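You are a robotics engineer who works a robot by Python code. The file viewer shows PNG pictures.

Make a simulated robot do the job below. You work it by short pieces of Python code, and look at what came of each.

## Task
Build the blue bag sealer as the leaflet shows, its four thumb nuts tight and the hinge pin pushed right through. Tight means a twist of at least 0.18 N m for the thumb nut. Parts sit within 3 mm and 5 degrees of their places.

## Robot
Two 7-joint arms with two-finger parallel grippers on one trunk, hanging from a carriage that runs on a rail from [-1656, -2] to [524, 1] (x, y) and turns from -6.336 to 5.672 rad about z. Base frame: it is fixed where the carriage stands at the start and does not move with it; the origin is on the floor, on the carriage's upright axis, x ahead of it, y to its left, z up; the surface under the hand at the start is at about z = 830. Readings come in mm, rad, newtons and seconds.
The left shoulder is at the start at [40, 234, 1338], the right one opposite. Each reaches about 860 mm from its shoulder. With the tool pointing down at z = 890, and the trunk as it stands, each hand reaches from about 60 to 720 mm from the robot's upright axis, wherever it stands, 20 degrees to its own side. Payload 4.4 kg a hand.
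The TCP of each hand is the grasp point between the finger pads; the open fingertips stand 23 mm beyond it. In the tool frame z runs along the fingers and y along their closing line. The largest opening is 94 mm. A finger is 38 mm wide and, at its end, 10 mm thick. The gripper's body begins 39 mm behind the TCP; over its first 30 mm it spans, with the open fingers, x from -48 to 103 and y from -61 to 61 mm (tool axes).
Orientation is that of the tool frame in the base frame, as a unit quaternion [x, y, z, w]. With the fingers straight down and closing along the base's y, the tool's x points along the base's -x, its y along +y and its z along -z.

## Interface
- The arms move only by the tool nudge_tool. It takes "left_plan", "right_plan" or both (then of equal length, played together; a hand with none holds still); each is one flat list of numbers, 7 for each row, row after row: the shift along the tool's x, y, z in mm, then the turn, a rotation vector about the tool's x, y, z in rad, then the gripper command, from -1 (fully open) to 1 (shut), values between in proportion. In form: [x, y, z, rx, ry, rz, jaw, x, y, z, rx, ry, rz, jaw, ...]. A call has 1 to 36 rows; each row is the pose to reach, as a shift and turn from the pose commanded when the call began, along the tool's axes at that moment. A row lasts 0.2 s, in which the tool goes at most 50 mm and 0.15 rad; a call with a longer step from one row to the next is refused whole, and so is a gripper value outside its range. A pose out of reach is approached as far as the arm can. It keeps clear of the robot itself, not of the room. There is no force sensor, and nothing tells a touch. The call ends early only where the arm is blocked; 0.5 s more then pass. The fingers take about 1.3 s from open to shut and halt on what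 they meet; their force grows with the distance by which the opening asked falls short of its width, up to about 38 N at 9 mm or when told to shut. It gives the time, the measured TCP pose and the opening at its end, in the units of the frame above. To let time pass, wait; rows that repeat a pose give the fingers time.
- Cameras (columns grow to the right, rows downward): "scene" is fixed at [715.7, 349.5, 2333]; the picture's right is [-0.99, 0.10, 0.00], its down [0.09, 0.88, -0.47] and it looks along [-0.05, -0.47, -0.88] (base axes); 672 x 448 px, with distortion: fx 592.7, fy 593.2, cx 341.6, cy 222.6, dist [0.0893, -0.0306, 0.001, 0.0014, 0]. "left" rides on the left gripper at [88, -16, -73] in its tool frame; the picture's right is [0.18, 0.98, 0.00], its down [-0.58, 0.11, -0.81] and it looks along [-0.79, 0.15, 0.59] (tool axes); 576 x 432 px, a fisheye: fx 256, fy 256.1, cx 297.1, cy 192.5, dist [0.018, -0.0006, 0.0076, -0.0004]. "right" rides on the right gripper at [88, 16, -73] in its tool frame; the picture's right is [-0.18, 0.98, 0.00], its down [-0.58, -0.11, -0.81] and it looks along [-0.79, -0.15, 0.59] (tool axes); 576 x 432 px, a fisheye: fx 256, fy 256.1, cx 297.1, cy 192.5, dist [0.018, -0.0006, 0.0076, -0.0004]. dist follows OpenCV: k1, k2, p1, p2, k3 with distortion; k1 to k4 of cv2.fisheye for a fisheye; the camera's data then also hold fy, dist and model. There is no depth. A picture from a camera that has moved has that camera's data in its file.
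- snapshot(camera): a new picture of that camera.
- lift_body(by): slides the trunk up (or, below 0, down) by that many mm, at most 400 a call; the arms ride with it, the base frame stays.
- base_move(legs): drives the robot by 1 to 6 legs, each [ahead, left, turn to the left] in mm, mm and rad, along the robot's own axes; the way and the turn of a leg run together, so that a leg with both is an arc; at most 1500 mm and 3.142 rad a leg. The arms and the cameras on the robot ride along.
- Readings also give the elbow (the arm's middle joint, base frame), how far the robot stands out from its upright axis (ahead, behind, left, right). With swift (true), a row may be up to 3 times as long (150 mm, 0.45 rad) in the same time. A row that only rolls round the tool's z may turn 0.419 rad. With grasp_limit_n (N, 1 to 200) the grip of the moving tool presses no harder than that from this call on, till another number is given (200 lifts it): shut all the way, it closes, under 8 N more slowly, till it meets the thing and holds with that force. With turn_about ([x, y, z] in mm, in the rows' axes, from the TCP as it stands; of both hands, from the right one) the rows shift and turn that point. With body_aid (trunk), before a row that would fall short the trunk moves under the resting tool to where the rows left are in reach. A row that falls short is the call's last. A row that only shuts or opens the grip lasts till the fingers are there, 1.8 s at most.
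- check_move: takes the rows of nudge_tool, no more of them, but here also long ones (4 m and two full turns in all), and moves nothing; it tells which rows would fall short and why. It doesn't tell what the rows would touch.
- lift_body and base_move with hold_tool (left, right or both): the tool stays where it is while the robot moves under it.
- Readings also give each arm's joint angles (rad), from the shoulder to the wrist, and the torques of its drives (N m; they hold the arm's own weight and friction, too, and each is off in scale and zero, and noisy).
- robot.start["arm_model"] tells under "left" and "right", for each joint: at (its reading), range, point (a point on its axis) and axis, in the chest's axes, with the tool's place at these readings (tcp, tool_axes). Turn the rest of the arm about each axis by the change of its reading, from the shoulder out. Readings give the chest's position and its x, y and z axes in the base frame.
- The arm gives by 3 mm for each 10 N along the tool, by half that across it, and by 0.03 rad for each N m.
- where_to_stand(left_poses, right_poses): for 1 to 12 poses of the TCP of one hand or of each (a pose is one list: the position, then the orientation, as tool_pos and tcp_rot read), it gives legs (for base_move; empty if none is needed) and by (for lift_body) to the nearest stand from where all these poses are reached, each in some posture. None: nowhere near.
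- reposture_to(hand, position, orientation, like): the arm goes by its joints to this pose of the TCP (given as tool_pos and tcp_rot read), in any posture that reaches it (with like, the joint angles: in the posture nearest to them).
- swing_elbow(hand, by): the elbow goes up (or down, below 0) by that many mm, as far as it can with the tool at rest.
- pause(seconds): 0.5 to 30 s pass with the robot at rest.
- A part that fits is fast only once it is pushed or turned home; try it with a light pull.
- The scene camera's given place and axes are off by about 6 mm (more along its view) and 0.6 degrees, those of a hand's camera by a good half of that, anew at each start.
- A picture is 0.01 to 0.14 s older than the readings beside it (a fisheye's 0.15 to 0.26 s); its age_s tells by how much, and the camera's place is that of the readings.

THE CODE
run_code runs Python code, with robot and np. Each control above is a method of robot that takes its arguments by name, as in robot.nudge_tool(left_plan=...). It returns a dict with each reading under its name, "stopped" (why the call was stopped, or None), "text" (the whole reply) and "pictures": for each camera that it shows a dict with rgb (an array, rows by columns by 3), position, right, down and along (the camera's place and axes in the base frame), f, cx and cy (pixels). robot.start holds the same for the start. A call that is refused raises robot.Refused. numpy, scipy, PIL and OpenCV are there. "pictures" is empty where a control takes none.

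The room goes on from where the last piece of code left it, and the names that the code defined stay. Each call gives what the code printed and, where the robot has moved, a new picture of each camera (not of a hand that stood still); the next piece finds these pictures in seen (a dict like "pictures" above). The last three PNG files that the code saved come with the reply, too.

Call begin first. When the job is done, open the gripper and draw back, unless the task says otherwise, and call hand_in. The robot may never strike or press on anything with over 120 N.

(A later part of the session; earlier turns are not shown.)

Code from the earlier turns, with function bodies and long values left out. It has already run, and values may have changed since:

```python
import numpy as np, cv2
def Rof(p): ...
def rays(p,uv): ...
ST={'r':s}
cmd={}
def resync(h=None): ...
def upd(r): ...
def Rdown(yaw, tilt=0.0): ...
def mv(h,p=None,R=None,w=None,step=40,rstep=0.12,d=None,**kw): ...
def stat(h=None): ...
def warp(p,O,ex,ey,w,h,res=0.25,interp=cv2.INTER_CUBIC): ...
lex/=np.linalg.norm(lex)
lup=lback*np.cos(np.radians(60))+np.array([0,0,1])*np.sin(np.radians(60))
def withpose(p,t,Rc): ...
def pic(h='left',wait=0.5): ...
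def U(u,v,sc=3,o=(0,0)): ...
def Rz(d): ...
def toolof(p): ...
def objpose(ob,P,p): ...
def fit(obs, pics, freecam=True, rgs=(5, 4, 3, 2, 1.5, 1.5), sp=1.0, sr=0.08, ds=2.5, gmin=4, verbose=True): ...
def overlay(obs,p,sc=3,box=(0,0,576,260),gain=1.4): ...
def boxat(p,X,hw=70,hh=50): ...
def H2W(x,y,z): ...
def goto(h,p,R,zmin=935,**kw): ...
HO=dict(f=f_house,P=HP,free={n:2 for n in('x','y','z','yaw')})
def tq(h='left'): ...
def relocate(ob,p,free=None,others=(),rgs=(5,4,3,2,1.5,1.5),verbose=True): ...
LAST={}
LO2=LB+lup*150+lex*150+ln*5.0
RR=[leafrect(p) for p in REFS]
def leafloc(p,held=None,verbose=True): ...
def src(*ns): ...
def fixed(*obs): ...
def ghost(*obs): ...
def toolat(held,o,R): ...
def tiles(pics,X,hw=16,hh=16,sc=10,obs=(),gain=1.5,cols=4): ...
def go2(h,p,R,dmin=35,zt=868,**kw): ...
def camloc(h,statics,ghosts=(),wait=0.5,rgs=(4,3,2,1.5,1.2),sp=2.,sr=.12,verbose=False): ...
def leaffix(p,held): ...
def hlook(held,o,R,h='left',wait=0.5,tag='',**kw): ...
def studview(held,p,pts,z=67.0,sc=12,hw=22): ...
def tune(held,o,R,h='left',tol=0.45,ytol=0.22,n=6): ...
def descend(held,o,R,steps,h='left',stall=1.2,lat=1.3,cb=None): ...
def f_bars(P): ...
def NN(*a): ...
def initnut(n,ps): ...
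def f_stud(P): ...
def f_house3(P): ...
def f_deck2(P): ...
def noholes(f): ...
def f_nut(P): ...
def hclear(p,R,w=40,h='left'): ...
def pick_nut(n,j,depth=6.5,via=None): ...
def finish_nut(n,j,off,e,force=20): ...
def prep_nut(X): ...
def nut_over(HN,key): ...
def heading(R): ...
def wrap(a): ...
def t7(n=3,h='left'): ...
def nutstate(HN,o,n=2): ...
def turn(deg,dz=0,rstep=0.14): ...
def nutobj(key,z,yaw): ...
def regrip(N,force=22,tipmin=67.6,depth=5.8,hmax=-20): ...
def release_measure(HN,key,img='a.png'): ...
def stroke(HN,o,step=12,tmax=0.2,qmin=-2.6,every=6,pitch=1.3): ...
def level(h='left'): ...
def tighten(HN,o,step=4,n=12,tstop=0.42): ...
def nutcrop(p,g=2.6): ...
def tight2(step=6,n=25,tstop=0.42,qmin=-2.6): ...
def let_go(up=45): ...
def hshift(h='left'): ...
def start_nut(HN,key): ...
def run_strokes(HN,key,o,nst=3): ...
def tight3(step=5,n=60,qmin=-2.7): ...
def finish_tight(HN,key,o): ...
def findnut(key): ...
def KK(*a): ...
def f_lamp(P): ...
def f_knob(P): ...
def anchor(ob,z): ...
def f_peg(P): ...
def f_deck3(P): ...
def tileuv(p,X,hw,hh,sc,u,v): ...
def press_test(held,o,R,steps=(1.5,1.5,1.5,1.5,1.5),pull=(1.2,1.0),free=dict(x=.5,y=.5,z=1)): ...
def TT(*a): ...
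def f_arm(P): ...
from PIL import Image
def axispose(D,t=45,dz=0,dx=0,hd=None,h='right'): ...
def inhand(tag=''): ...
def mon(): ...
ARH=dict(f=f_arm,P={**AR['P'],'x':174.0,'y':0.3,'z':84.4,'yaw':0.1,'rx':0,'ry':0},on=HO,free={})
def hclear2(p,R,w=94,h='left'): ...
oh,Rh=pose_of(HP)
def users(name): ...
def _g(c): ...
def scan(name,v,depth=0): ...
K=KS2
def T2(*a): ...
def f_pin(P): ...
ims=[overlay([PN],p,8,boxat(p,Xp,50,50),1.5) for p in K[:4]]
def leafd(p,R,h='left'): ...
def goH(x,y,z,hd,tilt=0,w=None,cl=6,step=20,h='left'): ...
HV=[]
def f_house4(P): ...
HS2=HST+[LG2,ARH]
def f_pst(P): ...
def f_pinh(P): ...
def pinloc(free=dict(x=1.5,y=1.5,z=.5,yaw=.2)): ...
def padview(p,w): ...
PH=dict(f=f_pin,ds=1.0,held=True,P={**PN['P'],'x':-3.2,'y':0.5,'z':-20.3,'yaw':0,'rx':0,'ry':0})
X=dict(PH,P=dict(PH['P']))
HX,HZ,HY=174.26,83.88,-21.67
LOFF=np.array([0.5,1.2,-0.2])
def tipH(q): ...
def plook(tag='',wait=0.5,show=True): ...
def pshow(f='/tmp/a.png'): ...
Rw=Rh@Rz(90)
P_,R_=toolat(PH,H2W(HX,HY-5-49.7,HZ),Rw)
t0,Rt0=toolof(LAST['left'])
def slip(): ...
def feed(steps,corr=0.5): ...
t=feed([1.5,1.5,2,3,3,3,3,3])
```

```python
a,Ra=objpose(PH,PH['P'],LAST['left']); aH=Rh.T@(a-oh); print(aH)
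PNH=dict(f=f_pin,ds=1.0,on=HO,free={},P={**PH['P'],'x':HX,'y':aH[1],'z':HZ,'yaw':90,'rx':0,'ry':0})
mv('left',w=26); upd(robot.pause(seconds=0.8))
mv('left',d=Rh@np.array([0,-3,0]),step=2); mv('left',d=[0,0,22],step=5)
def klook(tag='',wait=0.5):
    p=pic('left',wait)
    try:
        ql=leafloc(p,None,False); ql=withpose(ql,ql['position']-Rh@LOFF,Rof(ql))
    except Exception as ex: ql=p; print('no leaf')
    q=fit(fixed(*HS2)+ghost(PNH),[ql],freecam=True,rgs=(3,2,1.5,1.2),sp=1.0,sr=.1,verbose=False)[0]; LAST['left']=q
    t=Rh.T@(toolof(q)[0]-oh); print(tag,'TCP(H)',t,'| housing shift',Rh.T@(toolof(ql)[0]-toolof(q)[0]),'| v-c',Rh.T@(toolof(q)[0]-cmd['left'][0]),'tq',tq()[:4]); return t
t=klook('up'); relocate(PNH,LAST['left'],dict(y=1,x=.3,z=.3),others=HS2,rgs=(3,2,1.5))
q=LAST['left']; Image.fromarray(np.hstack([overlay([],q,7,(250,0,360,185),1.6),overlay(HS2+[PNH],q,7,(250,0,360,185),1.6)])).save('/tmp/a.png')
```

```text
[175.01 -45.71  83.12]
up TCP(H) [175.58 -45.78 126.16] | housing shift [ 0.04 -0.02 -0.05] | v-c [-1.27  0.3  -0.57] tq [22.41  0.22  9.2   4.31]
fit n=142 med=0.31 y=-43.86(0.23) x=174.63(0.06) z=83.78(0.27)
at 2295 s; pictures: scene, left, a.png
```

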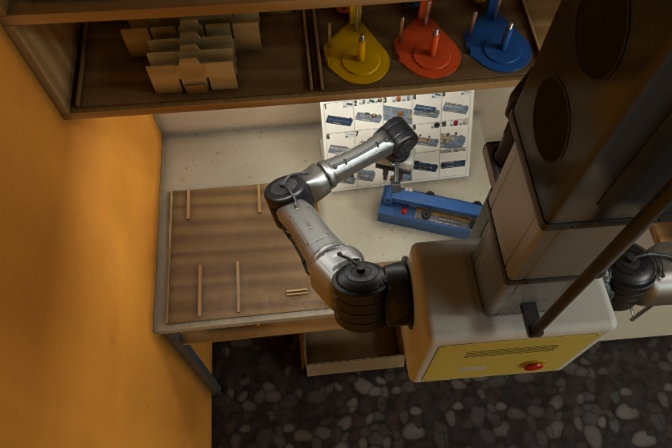

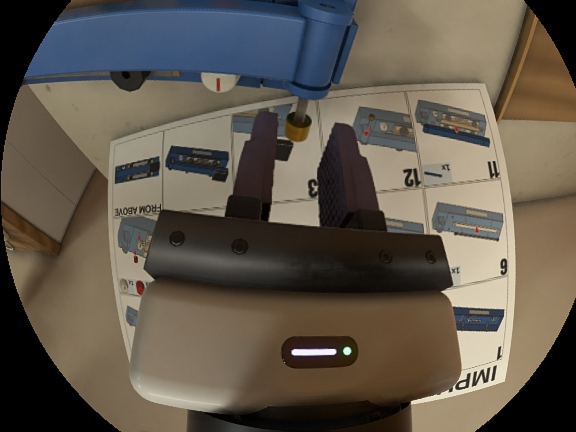

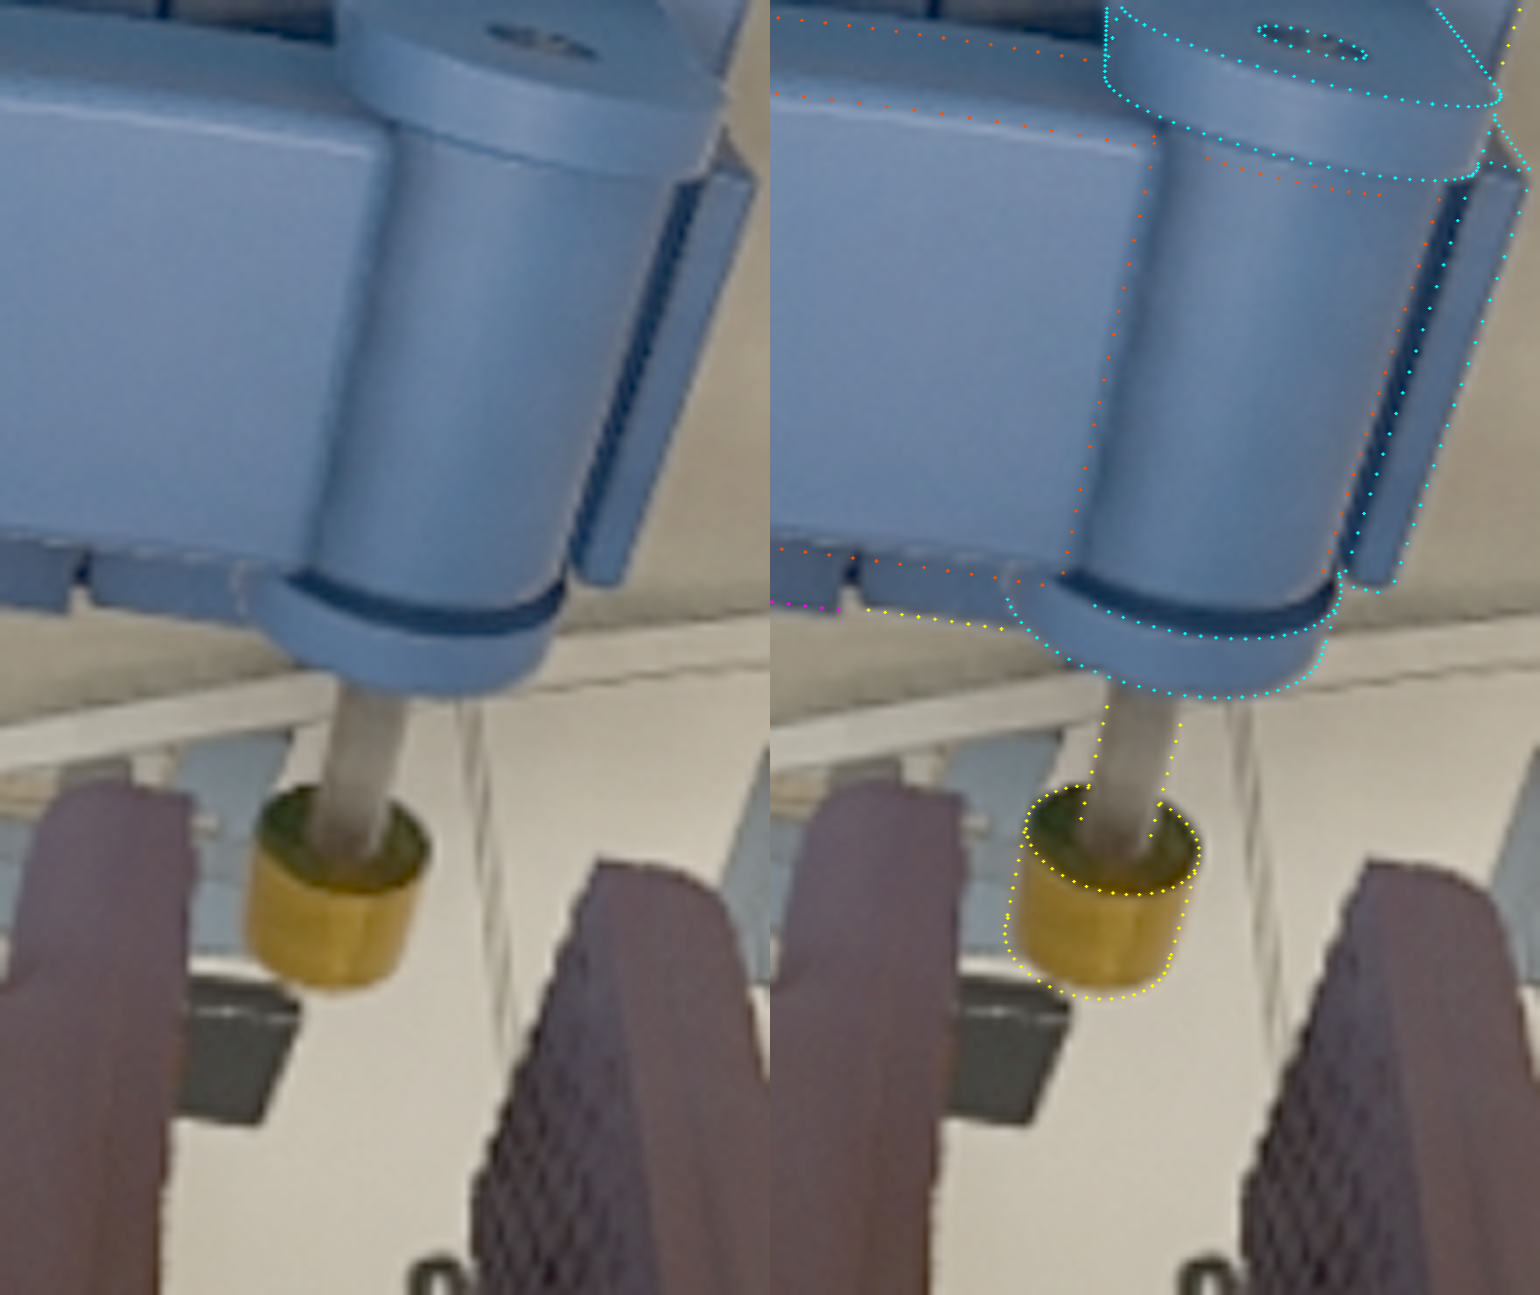

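```python
ARH['P']['y']=0.6; ARH['P']['yaw']=0.2
def toH(x,y,z,step=5):
    t=Rh.T@(toolof(LAST['left'])[0]-oh); r=mv('left',d=Rh@(np.array([x,y,z])-t),step=step); assert not r['stopped']
print(leafd(H2W(174.3,-80,100),cmd['left'][1]))
toH(174.4,-80,126,step=10); mv('left',w=0,grasp_limit_n=20); t=klook('back')
toH(174.4,-80,100); t=klook('down')
def pushy(steps,lagmax=2.5):
    t=Rh.T@(toolof(LAST['left'])[0]-oh); y0=(Rh.T@cmd['left'][0])[1]-t[1]
    for dy in steps:
        r=mv('left',d=Rh@np.array([0,dy,0]),step=2); t=klook('p'); lag=(Rh.T@cmd['left'][0])[1]-y0-t[1]
        PNH['P']['y']=max(PNH['P']['y'],t[1]+19+11.4); print('      depth',round(t[1]+19+11.4+49.7+21.67,1),'lag',round(lag,1))
        if r['stopped'] or lag>lagmax: break
    return t
t=pushy([4,3,3,3,2,2,2])
q=LAST['left']; Image.fromarray(np.hstack([overlay([],q,7,(250,0,360,185),1.6),overlay(HS2+[PNH],q,7,(250,0,360,185),1.6)])).save('/tmp/a.png')
```

```text
12.6
back TCP(H) [173.09 -79.45 125.81] | housing shift [ 0.18 -0.39  0.21] | v-c [-2.58  0.84 -0.76] tq [24.06 -0.51  8.89  4.21]
down TCP(H) [174.71 -80.48 100.78] | housing shift [ 0.39 -0.14 -0.07] | v-c [-2.26  0.36  0.02] tq [24.36 -1.18  8.25  4.83]
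p TCP(H) [175.09 -76.5  100.61] | housing shift [ 0.4  -0.14  0.07] | v-c [-1.89  0.34 -0.16] tq [24.24 -0.32  8.66  4.53]
      depth 25.3 lag 0.0
p TCP(H) [175.08 -72.77  99.99] | housing shift [ 0.29 -0.13  0.04] | v-c [-1.9   1.07 -0.78] tq [23.96 -0.89  7.85  4.37]
      depth 29.0 lag -0.7
p TCP(H) [174.54 -69.37 100.47] | housing shift [ 0.31 -0.05  0.2 ] | v-c [-2.44  1.48 -0.3 ] tq [24.08 -0.42  8.27  3.87]
      depth 32.4 lag -1.1
p TCP(H) [175.06 -66.96 100.65] | housing shift [0.3  0.01 0.12] | v-c [-1.92  0.88 -0.12] tq [23.93  0.03  7.99  4.76]
      depth 34.8 lag -0.5
p TCP(H) [175.66 -64.76 100.49] | housing shift [ 0.21 -0.03 -0.02] | v-c [-1.32  1.08 -0.27] tq [24.18  0.01  8.42  4.7 ]
      depth 37.0 lag -0.7
p TCP(H) [175.2  -62.85  99.31] | housing shift [0.21 0.07 0.13] | v-c [-1.77  0.99 -1.45] tq [24.14  0.24  7.76  4.55]
      depth 38.9 lag -0.6
p TCP(H) [175.2  -60.78 100.28] | housing shift [-0.02  0.11  0.06] | v-c [-1.78  1.06 -0.48] tq [23.08  0.17  9.36  3.74]
      depth 41.0 lag -0.7
at 2309 s; pictures: scene, left, a.png
```

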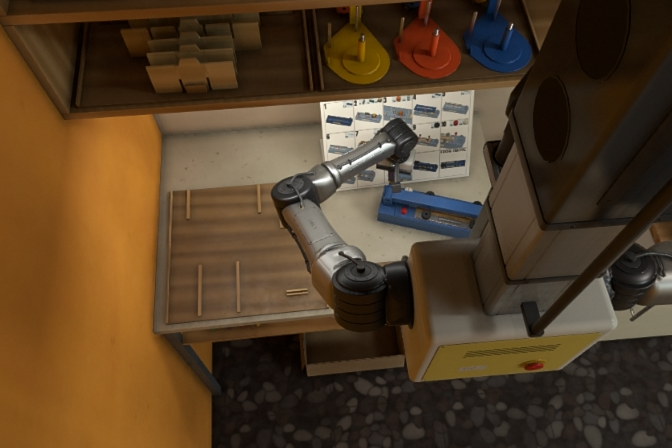

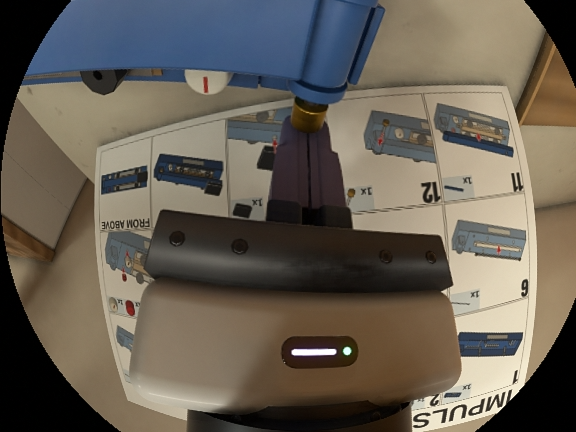

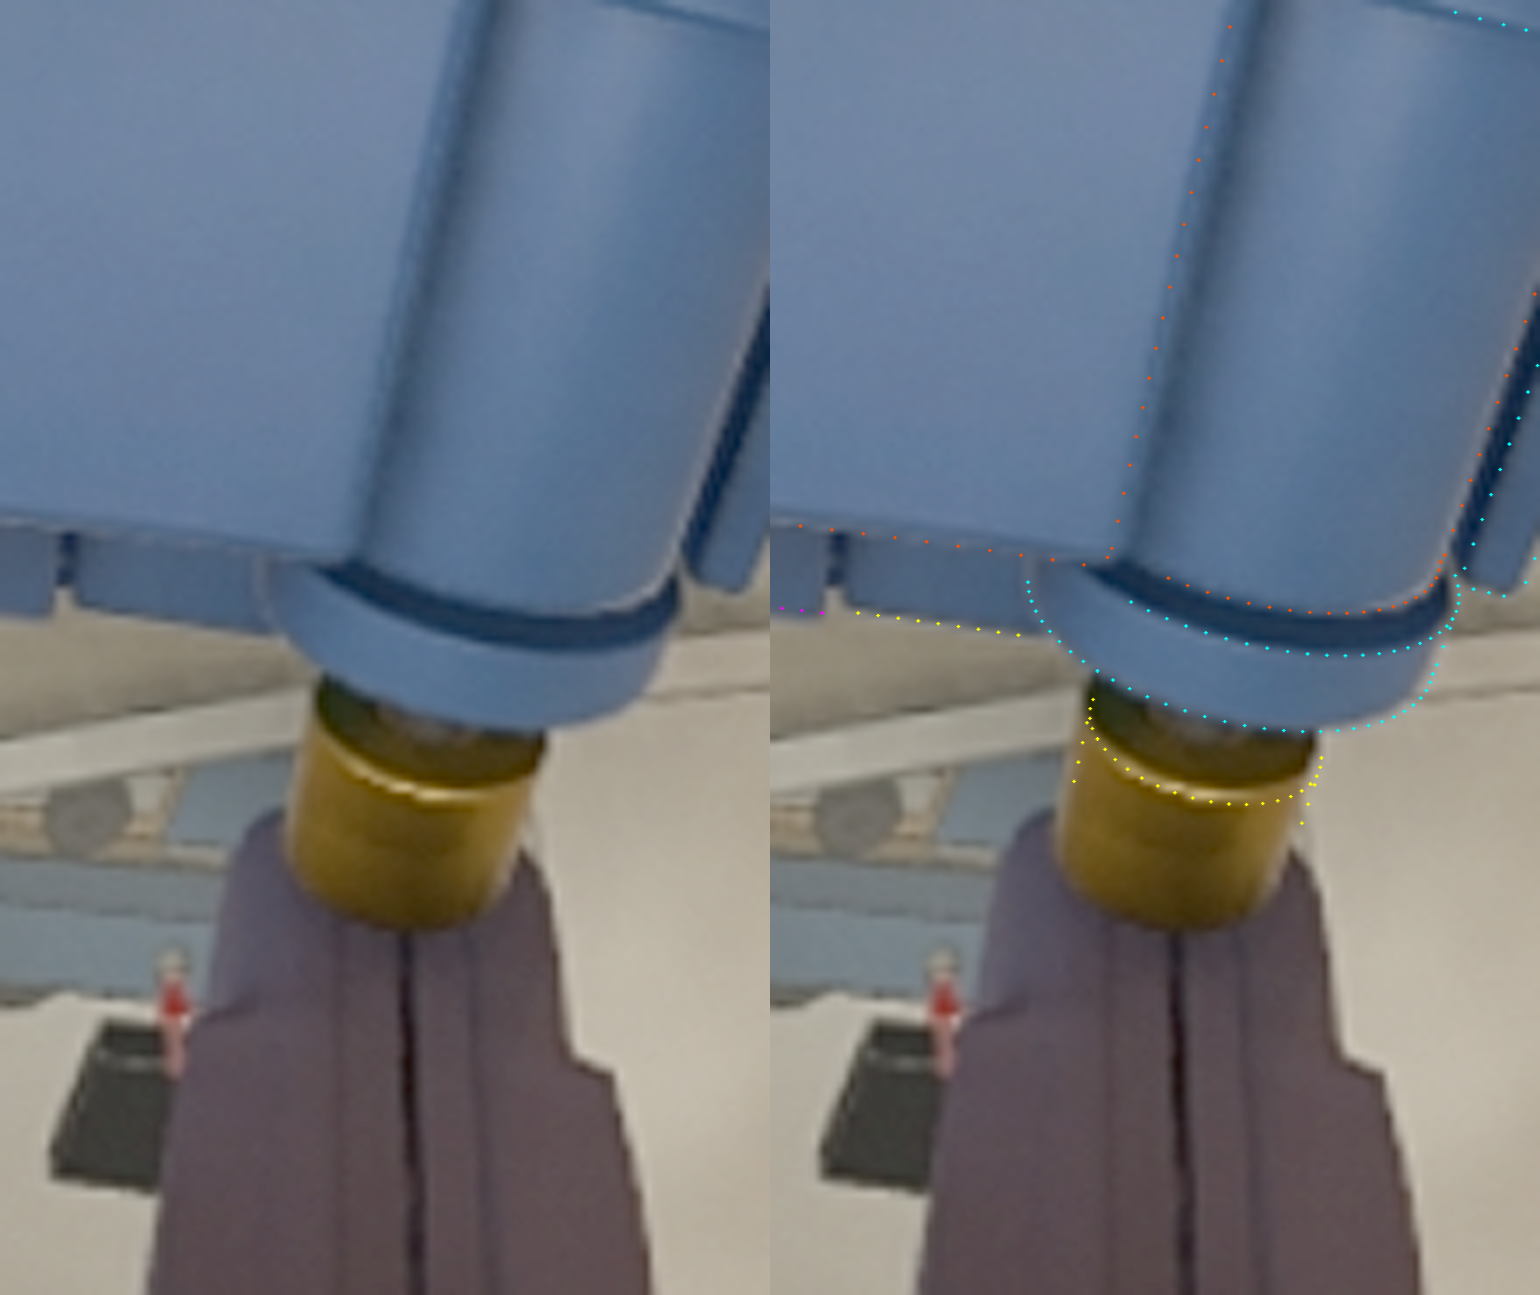

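```python
def pushy(steps,lagmax=2.0,shmax=0.7):
    t=Rh.T@(toolof(LAST['left'])[0]-oh); y0=(Rh.T@cmd['left'][0])[1]-t[1]
    for dy in steps:
        tprev=t
        r=mv('left',d=Rh@np.array([0,dy,0]),step=2); t=klook('p'); lag=(Rh.T@cmd['left'][0])[1]-y0-t[1]
        PNH['P']['y']=min(-21.67,max(PNH['P']['y'],t[1]+19+11.4)); print('      depth',round(t[1]+19+11.4+49.7+21.67,1),'lag',round(lag,1))
        if r['stopped'] or lag>lagmax: break
    return t
t=pushy([2,2,1.5,1.5,1,1,1],lagmax=1.5)
q=LAST['left']; Image.fromarray(np.hstack([overlay([],q,7,(250,0,360,185),1.6),overlay(HS2+[PNH],q,7,(250,0,360,185),1.6)])).save('/tmp/a.png')
```

```text
p TCP(H) [175.5  -58.39 100.29] | housing shift [0.13 0.11 0.29] | v-c [-1.48  1.46 -0.48] tq [23.68  0.49  7.97  4.49]
      depth 43.4 lag -0.4
p TCP(H) [175.08 -56.53 100.09] | housing shift [0.15 0.27 0.37] | v-c [-1.9   1.31 -0.67] tq [23.65 -0.78  8.29  4.53]
      depth 45.2 lag -0.2
p TCP(H) [174.7  -54.94  99.94] | housing shift [ 0.39 -0.44 -0.35] | v-c [-2.28  1.4  -0.83] tq [23.65 -0.47  8.63  4.13]
      depth 46.8 lag -0.3
p TCP(H) [174.51 -53.94 101.02] | housing shift [ 0.25 -0.65 -0.64] | v-c [-2.46  0.9   0.26] tq [23.7  -0.27  8.63  4.39]
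      depth 47.8 lag 0.2
p TCP(H) [175.36 -52.75 100.94] | housing shift [ 0.24 -0.21 -0.38] | v-c [-1.62  1.1   0.18] tq [23.51  0.28  8.21  4.62]
      depth 49.0 lag -0.0
p TCP(H) [175.07 -51.8   99.83] | housing shift [ 0.23 -0.39 -0.5 ] | v-c [-1.91  1.04 -0.93] tq [24.12  0.67  8.45  4.59]
      depth 50.0 lag 0.0
p TCP(H) [175.01 -51.7  100.01] | housing shift [ 0.1  -0.24 -0.53] | v-c [-1.97  0.15 -0.75] tq [21.92  0.14  7.65  4.13]
      depth 50.1 lag 0.9
at 2316 s; pictures: scene, left, a.png
```

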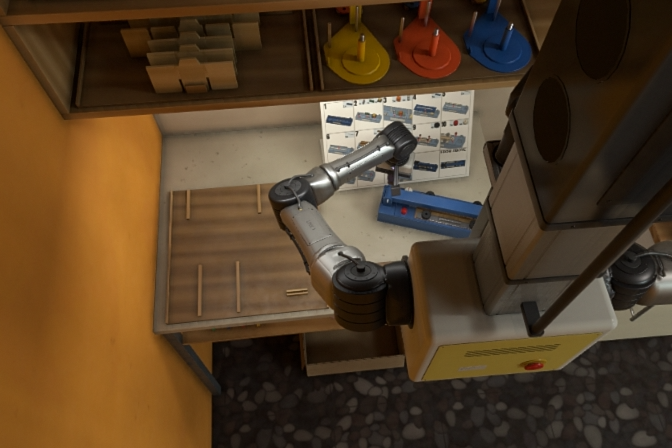

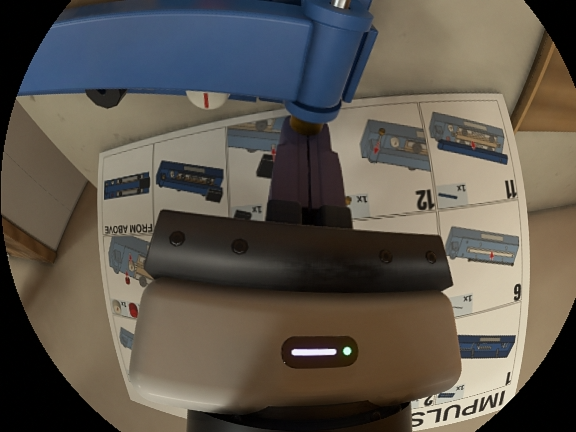

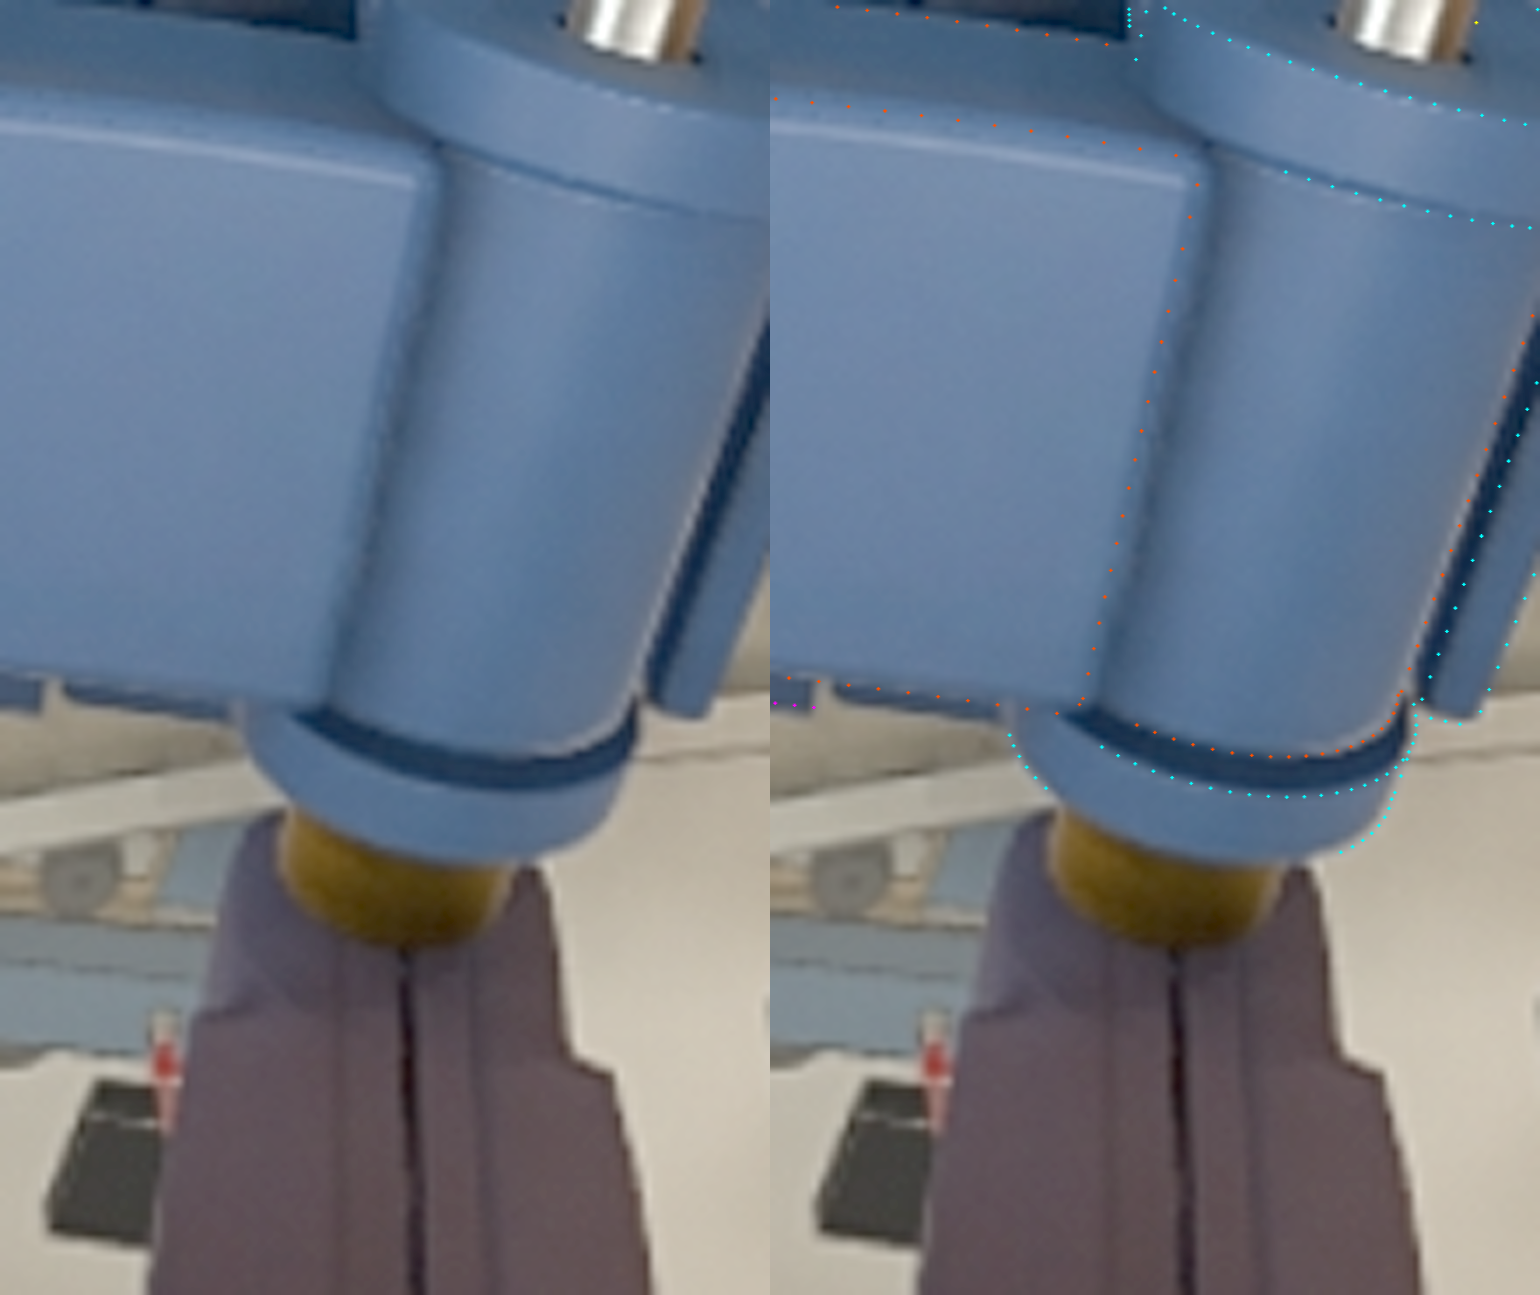

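```python
t=pushy([1.0],lagmax=1.5)
mv('left',d=Rh@np.array([0,-6,0]),step=3); mv('left',d=[0,0,32],step=8); mv('left',w=94); upd(robot.pause(seconds=0.8))
goH(160,-20,133,-135,0); goH(150,-6,128,-180,0)
q=camloc('left',HS2+[PNH],verbose=True); print('cam',Rh.T@(q['position']-oh))
X=dict(PNH,P=dict(PNH['P'])); relocate(X,q,dict(y=1,x=.3,z=.3),others=HS2,rgs=(3,2,1.5))
Xm=H2W(174,-5,84); Image.fromarray(np.hstack([overlay([],q,5,boxat(q,Xm,80,55),1.6),overlay(HS2+[X],q,5,boxat(q,Xm,80,55),1.6)])).save('/tmp/a.png')
```

```text
p TCP(H) [174.92 -51.56 100.21] | housing shift [ 0.11 -0.07 -0.21] | v-c [-2.06 -0.72 -0.56] tq [21.64  0.09  7.86  4.34]
      depth 50.2 lag 0.9
fit n=1084 med=0.33 
cam [237.36  11.1  205.12]
fit n=69 med=0.23 y=-21.51(0.08) x=174.76(0.11) z=83.89(0.19)
at 2325 s; pictures: scene, left, a.png
```

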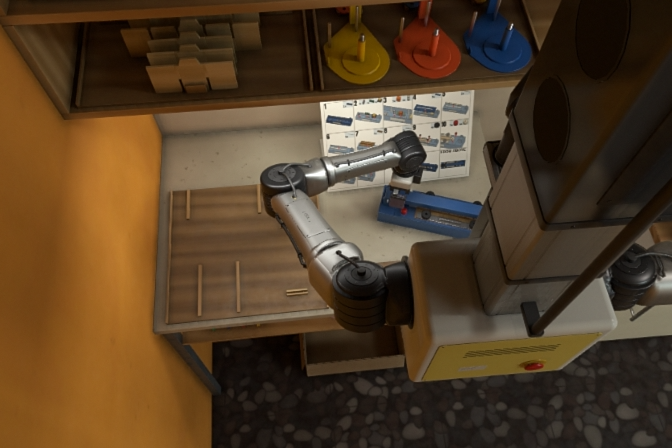

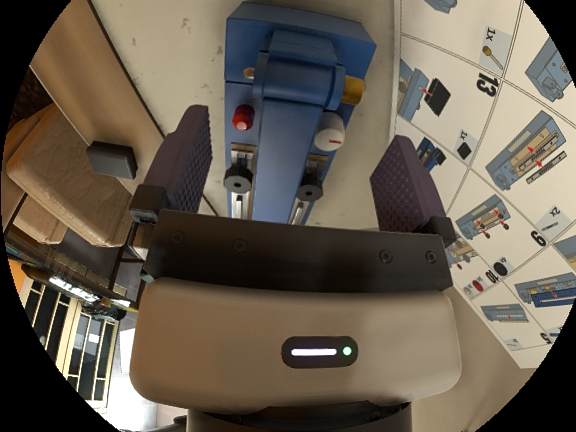

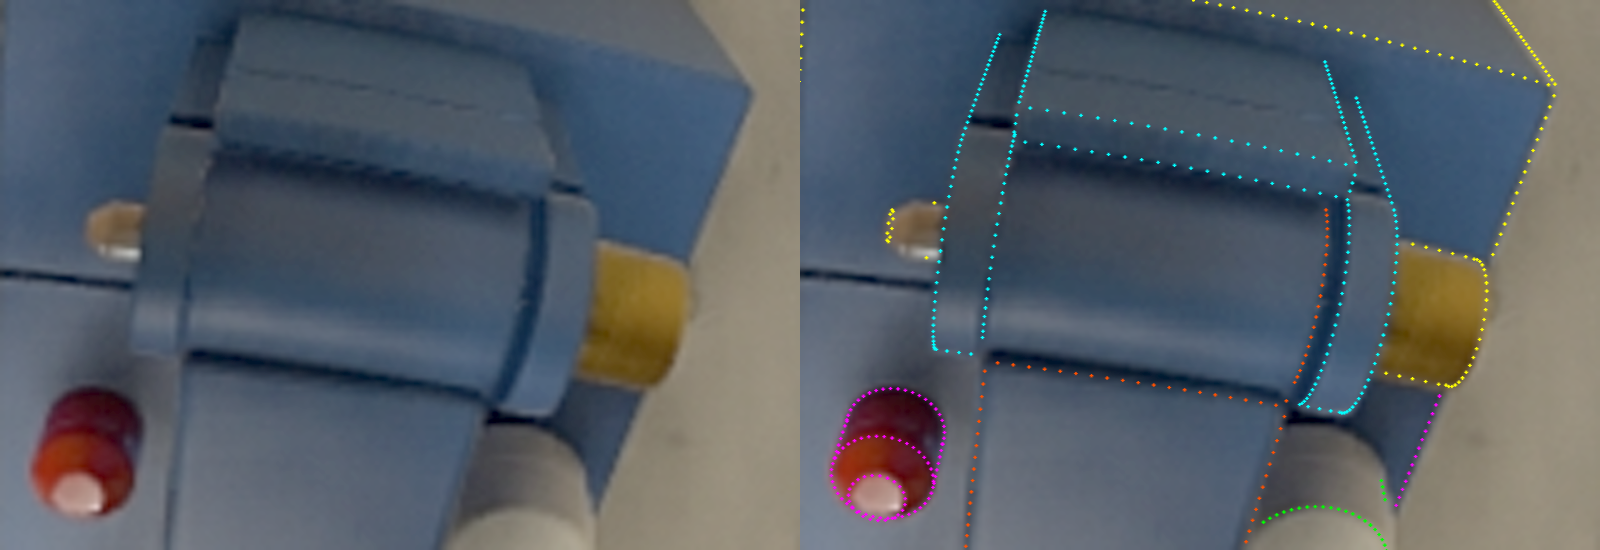

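```python
PNH['P'].update(y=-21.6,x=HX,z=HZ); HS3=HS2+[PNH]
goH(135,-40,128,-180,0)
q=camloc('left',HS3,verbose=True); print('cam',Rh.T@(q['position']-oh))
Xm=H2W(174,-21,84); Image.fromarray(np.hstack([overlay([],q,10,boxat(q,Xm,36,36),1.6),overlay(HS3,q,10,boxat(q,Xm,36,36),1.6)])).save('/tmp/a.png')
Xd=np.array([400,-235,850.]); ims=[overlay([],p,5,boxat(p,Xd,70,55),1.8) for p in (K[4],K[5],K[6],K[0])]
print([boxat(p,Xd,70,55) for p in (K[4],K[5],K[6],K[0])])
Image.fromarray(np.vstack([np.hstack(ims[:2]),np.hstack(ims[2:])])).save('/tmp/b.png')
```

```text
fit n=984 med=0.37 
cam [222.95 -23.83 204.88]
Traceback (most recent call last):
  File "code244", line 5, in <module>
    Xd=np.array([400,-235,850.]); ims=[overlay([],p,5,boxat(p,Xd,70,55),1.8) for p in (K[4],K[5],K[6],K[0])]
                                                                                            ~^^^
IndexError: list index out of range
at 2327 s; pictures: scene, left, a.png
```

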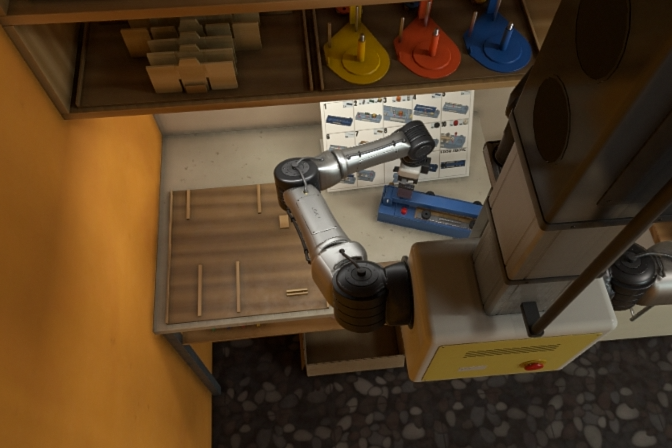

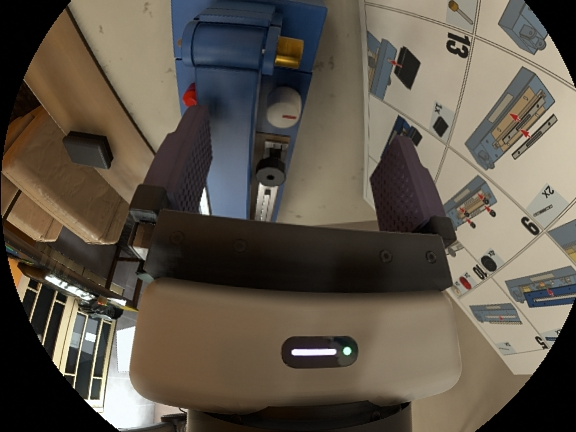

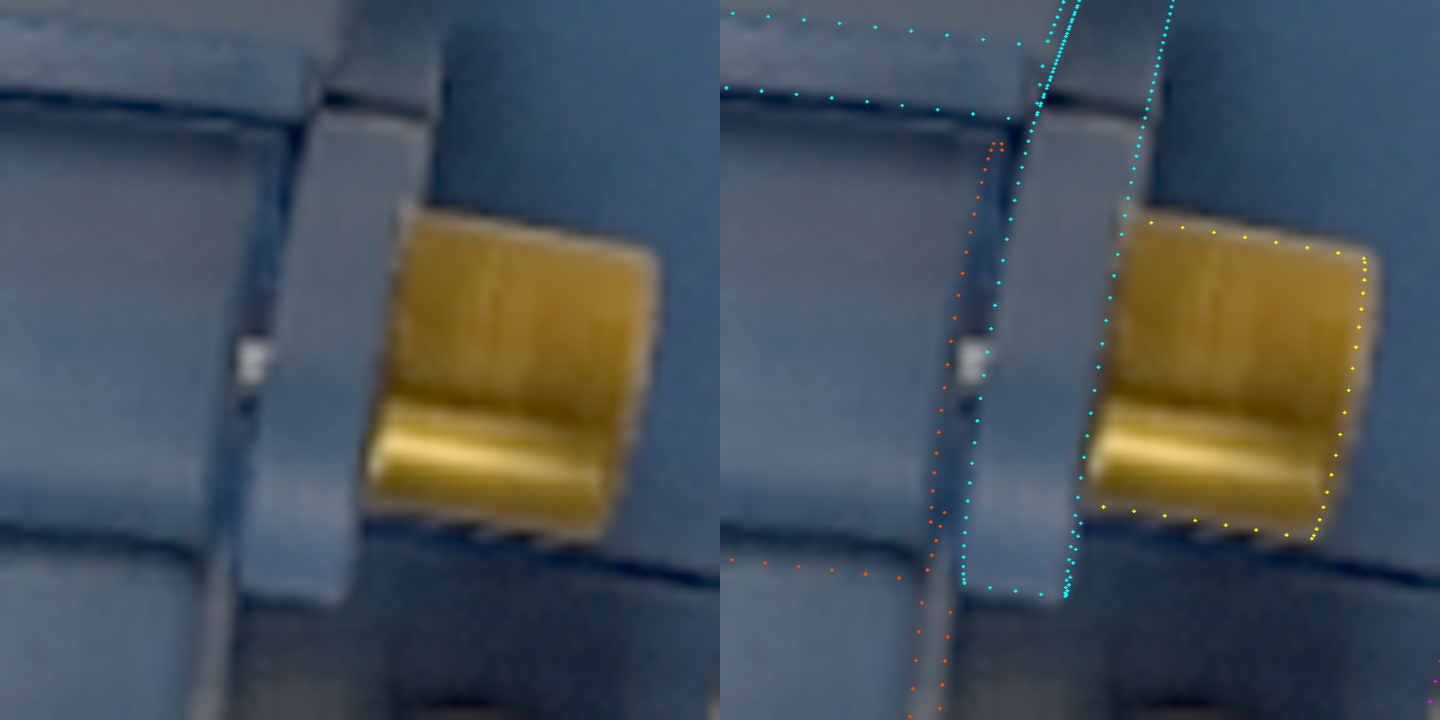

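```python
goH(150,-10,170,-180,0)
assert goto('left',(420,-300,990),Rdown(-170))
DV=[]
for p_,hd,tl in (((405,-250,925),-170,0),((400,-240,915),-215,0),((400,-235,915),-260,0),((400,-235,915),-125,0),((400,-235,920),-80,0)):
    go2('left',p_,Rdown(hd,tl),zt=880)
    if not DV: resync('left')
    DV.append(pic('left',0.8))
Xd=np.array([400,-235,850.])
Image.fromarray(tiles(DV,Xd,65,55,4,[],2.0,3)).save('/tmp/a.png'); stat('left')
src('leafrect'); print([(k,getattr(v,'shape',None)) for k,v in (RR.items() if isinstance(RR,dict) else enumerate(RR))])
```

```text
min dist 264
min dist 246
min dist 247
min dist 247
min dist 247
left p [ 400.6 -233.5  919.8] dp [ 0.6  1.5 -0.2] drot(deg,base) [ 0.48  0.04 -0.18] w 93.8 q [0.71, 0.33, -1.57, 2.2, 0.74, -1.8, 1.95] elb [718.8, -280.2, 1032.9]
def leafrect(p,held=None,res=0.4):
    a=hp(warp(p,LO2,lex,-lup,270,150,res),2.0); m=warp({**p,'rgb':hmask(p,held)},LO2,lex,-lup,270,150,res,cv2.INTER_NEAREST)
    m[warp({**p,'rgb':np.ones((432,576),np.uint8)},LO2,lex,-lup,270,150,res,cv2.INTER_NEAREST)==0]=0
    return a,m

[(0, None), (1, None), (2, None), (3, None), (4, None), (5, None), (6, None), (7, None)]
at 2344 s; pictures: scene, left, a.png
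```

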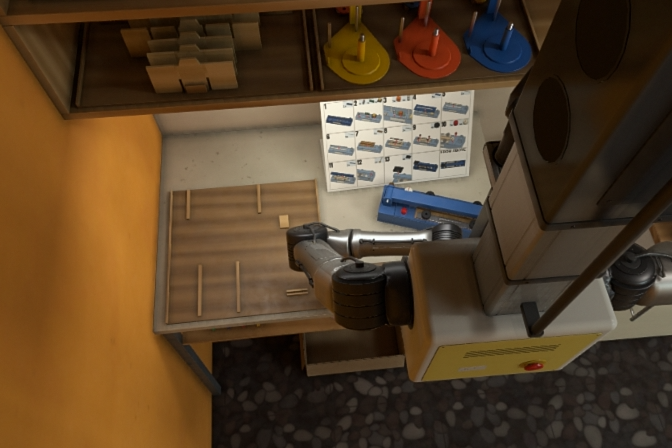

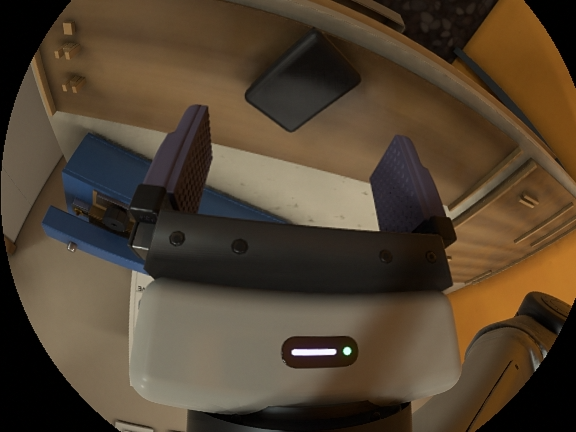

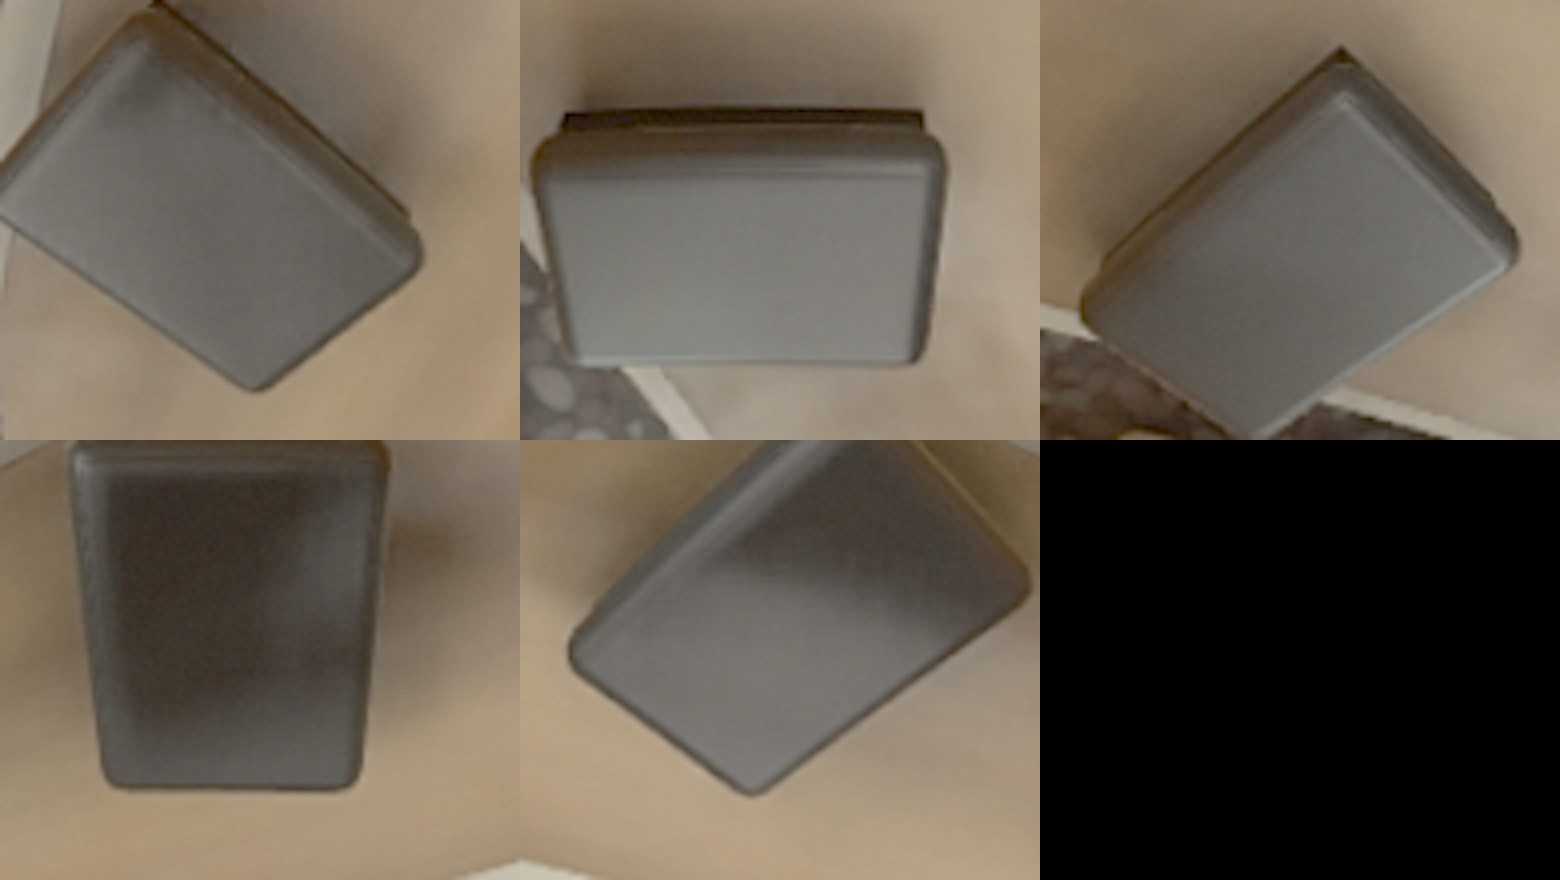

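```python
upd(robot.swing_elbow(hand='left',by=120)); stat('left')
def gp_(p,u,v,z):
    d=rays(p,[(u,v)])[0]; return p['position']+d*(z-p['position'][2])/d[2]
b1=boxat(DV[1],Xd,65,55); b2=boxat(DV[2],Xd,65,55)
c1=gp_(DV[1],*U(566-520,114,4,b1[:2]),836); c2=gp_(DV[1],*U(921-520,113,4,b1[:2]),836); c3=gp_(DV[2],*U(1341-1040,46,4,b2[:2]),836); print(c1,c2,c3,np.linalg.norm(c1-c2))
yaw0=np.degrees(np.arctan2(*(c1-c2)[[1,0]])); print(yaw0)
def f_pad(P):
    a,b,h,hb,r=P['a'],P['b'],P['h'],P['hb'],P['r']
    pr=[('box',-P['ba'],P['ba'],-P['bb'],P['bb'],0,hb,'bv'),('box',-a+.3*r,a-.3*r,-b+.3*r,b-.3*r,hb+.3*r,h-.3*r,'')]
    for z in (h-r,hb+r):
        for s in (-1,1): pr+=[('cyl',(-a+r,s*(b-r),z),'x',r,2*(a-r),'v'),('cyl',(s*(a-r),-b+r,z),'y',r,2*(b-r),'v')]
    return pr
m=(c1+c2)/2; nn=Rz(yaw0)[:,1]
cen=m+nn*18*np.sign(nn@(Xd-m))
PD=dict(f=f_pad,ds=1.5,P=dict(x=cen[0],y=cen[1],z=836.0,yaw=yaw0,rx=0,ry=0,a=29,b=20,h=20,hb=9,r=3,ba=np.linalg.norm(c1-c2)/2,bb=18),free=dict(x=2,y=2,z=.5,yaw=2,a=2,b=2,h=3,hb=2,r=.7,ba=1,bb=2))
Image.fromarray(tiles(DV,cen+[0,0,12],65,55,4,[PD],2.0,3)).save('/tmp/a.png')
best=[p for p in (LAST['left'],HV[1],HV[3])]
im=warp(HV[1],LO2+lex*-160,lex,-lup,430,150,0.28); Image.fromarray((255*(im/255.)**(1/1.5)).astype(np.uint8)).save('/tmp/b.png')
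```

```text
left p [ 400.1 -233.6  919.6] dp [ 0.1  1.4 -0.4] drot(deg,base) [ 0.24  0.1  -0.18] w 93.8 q [1.15, 0.24, -1.99, 2.2, 0.94, -1.43, 2.27] elb [692.6, -376.1, 1143.4]
[ 427.86 -207.66  836.  ] [ 402.97 -260.63  836.  ] [ 403.43 -260.62  836.  ] 58.53031912309493
64.83577707335499
at 2345 s; pictures: scene, a.png, b.png
```

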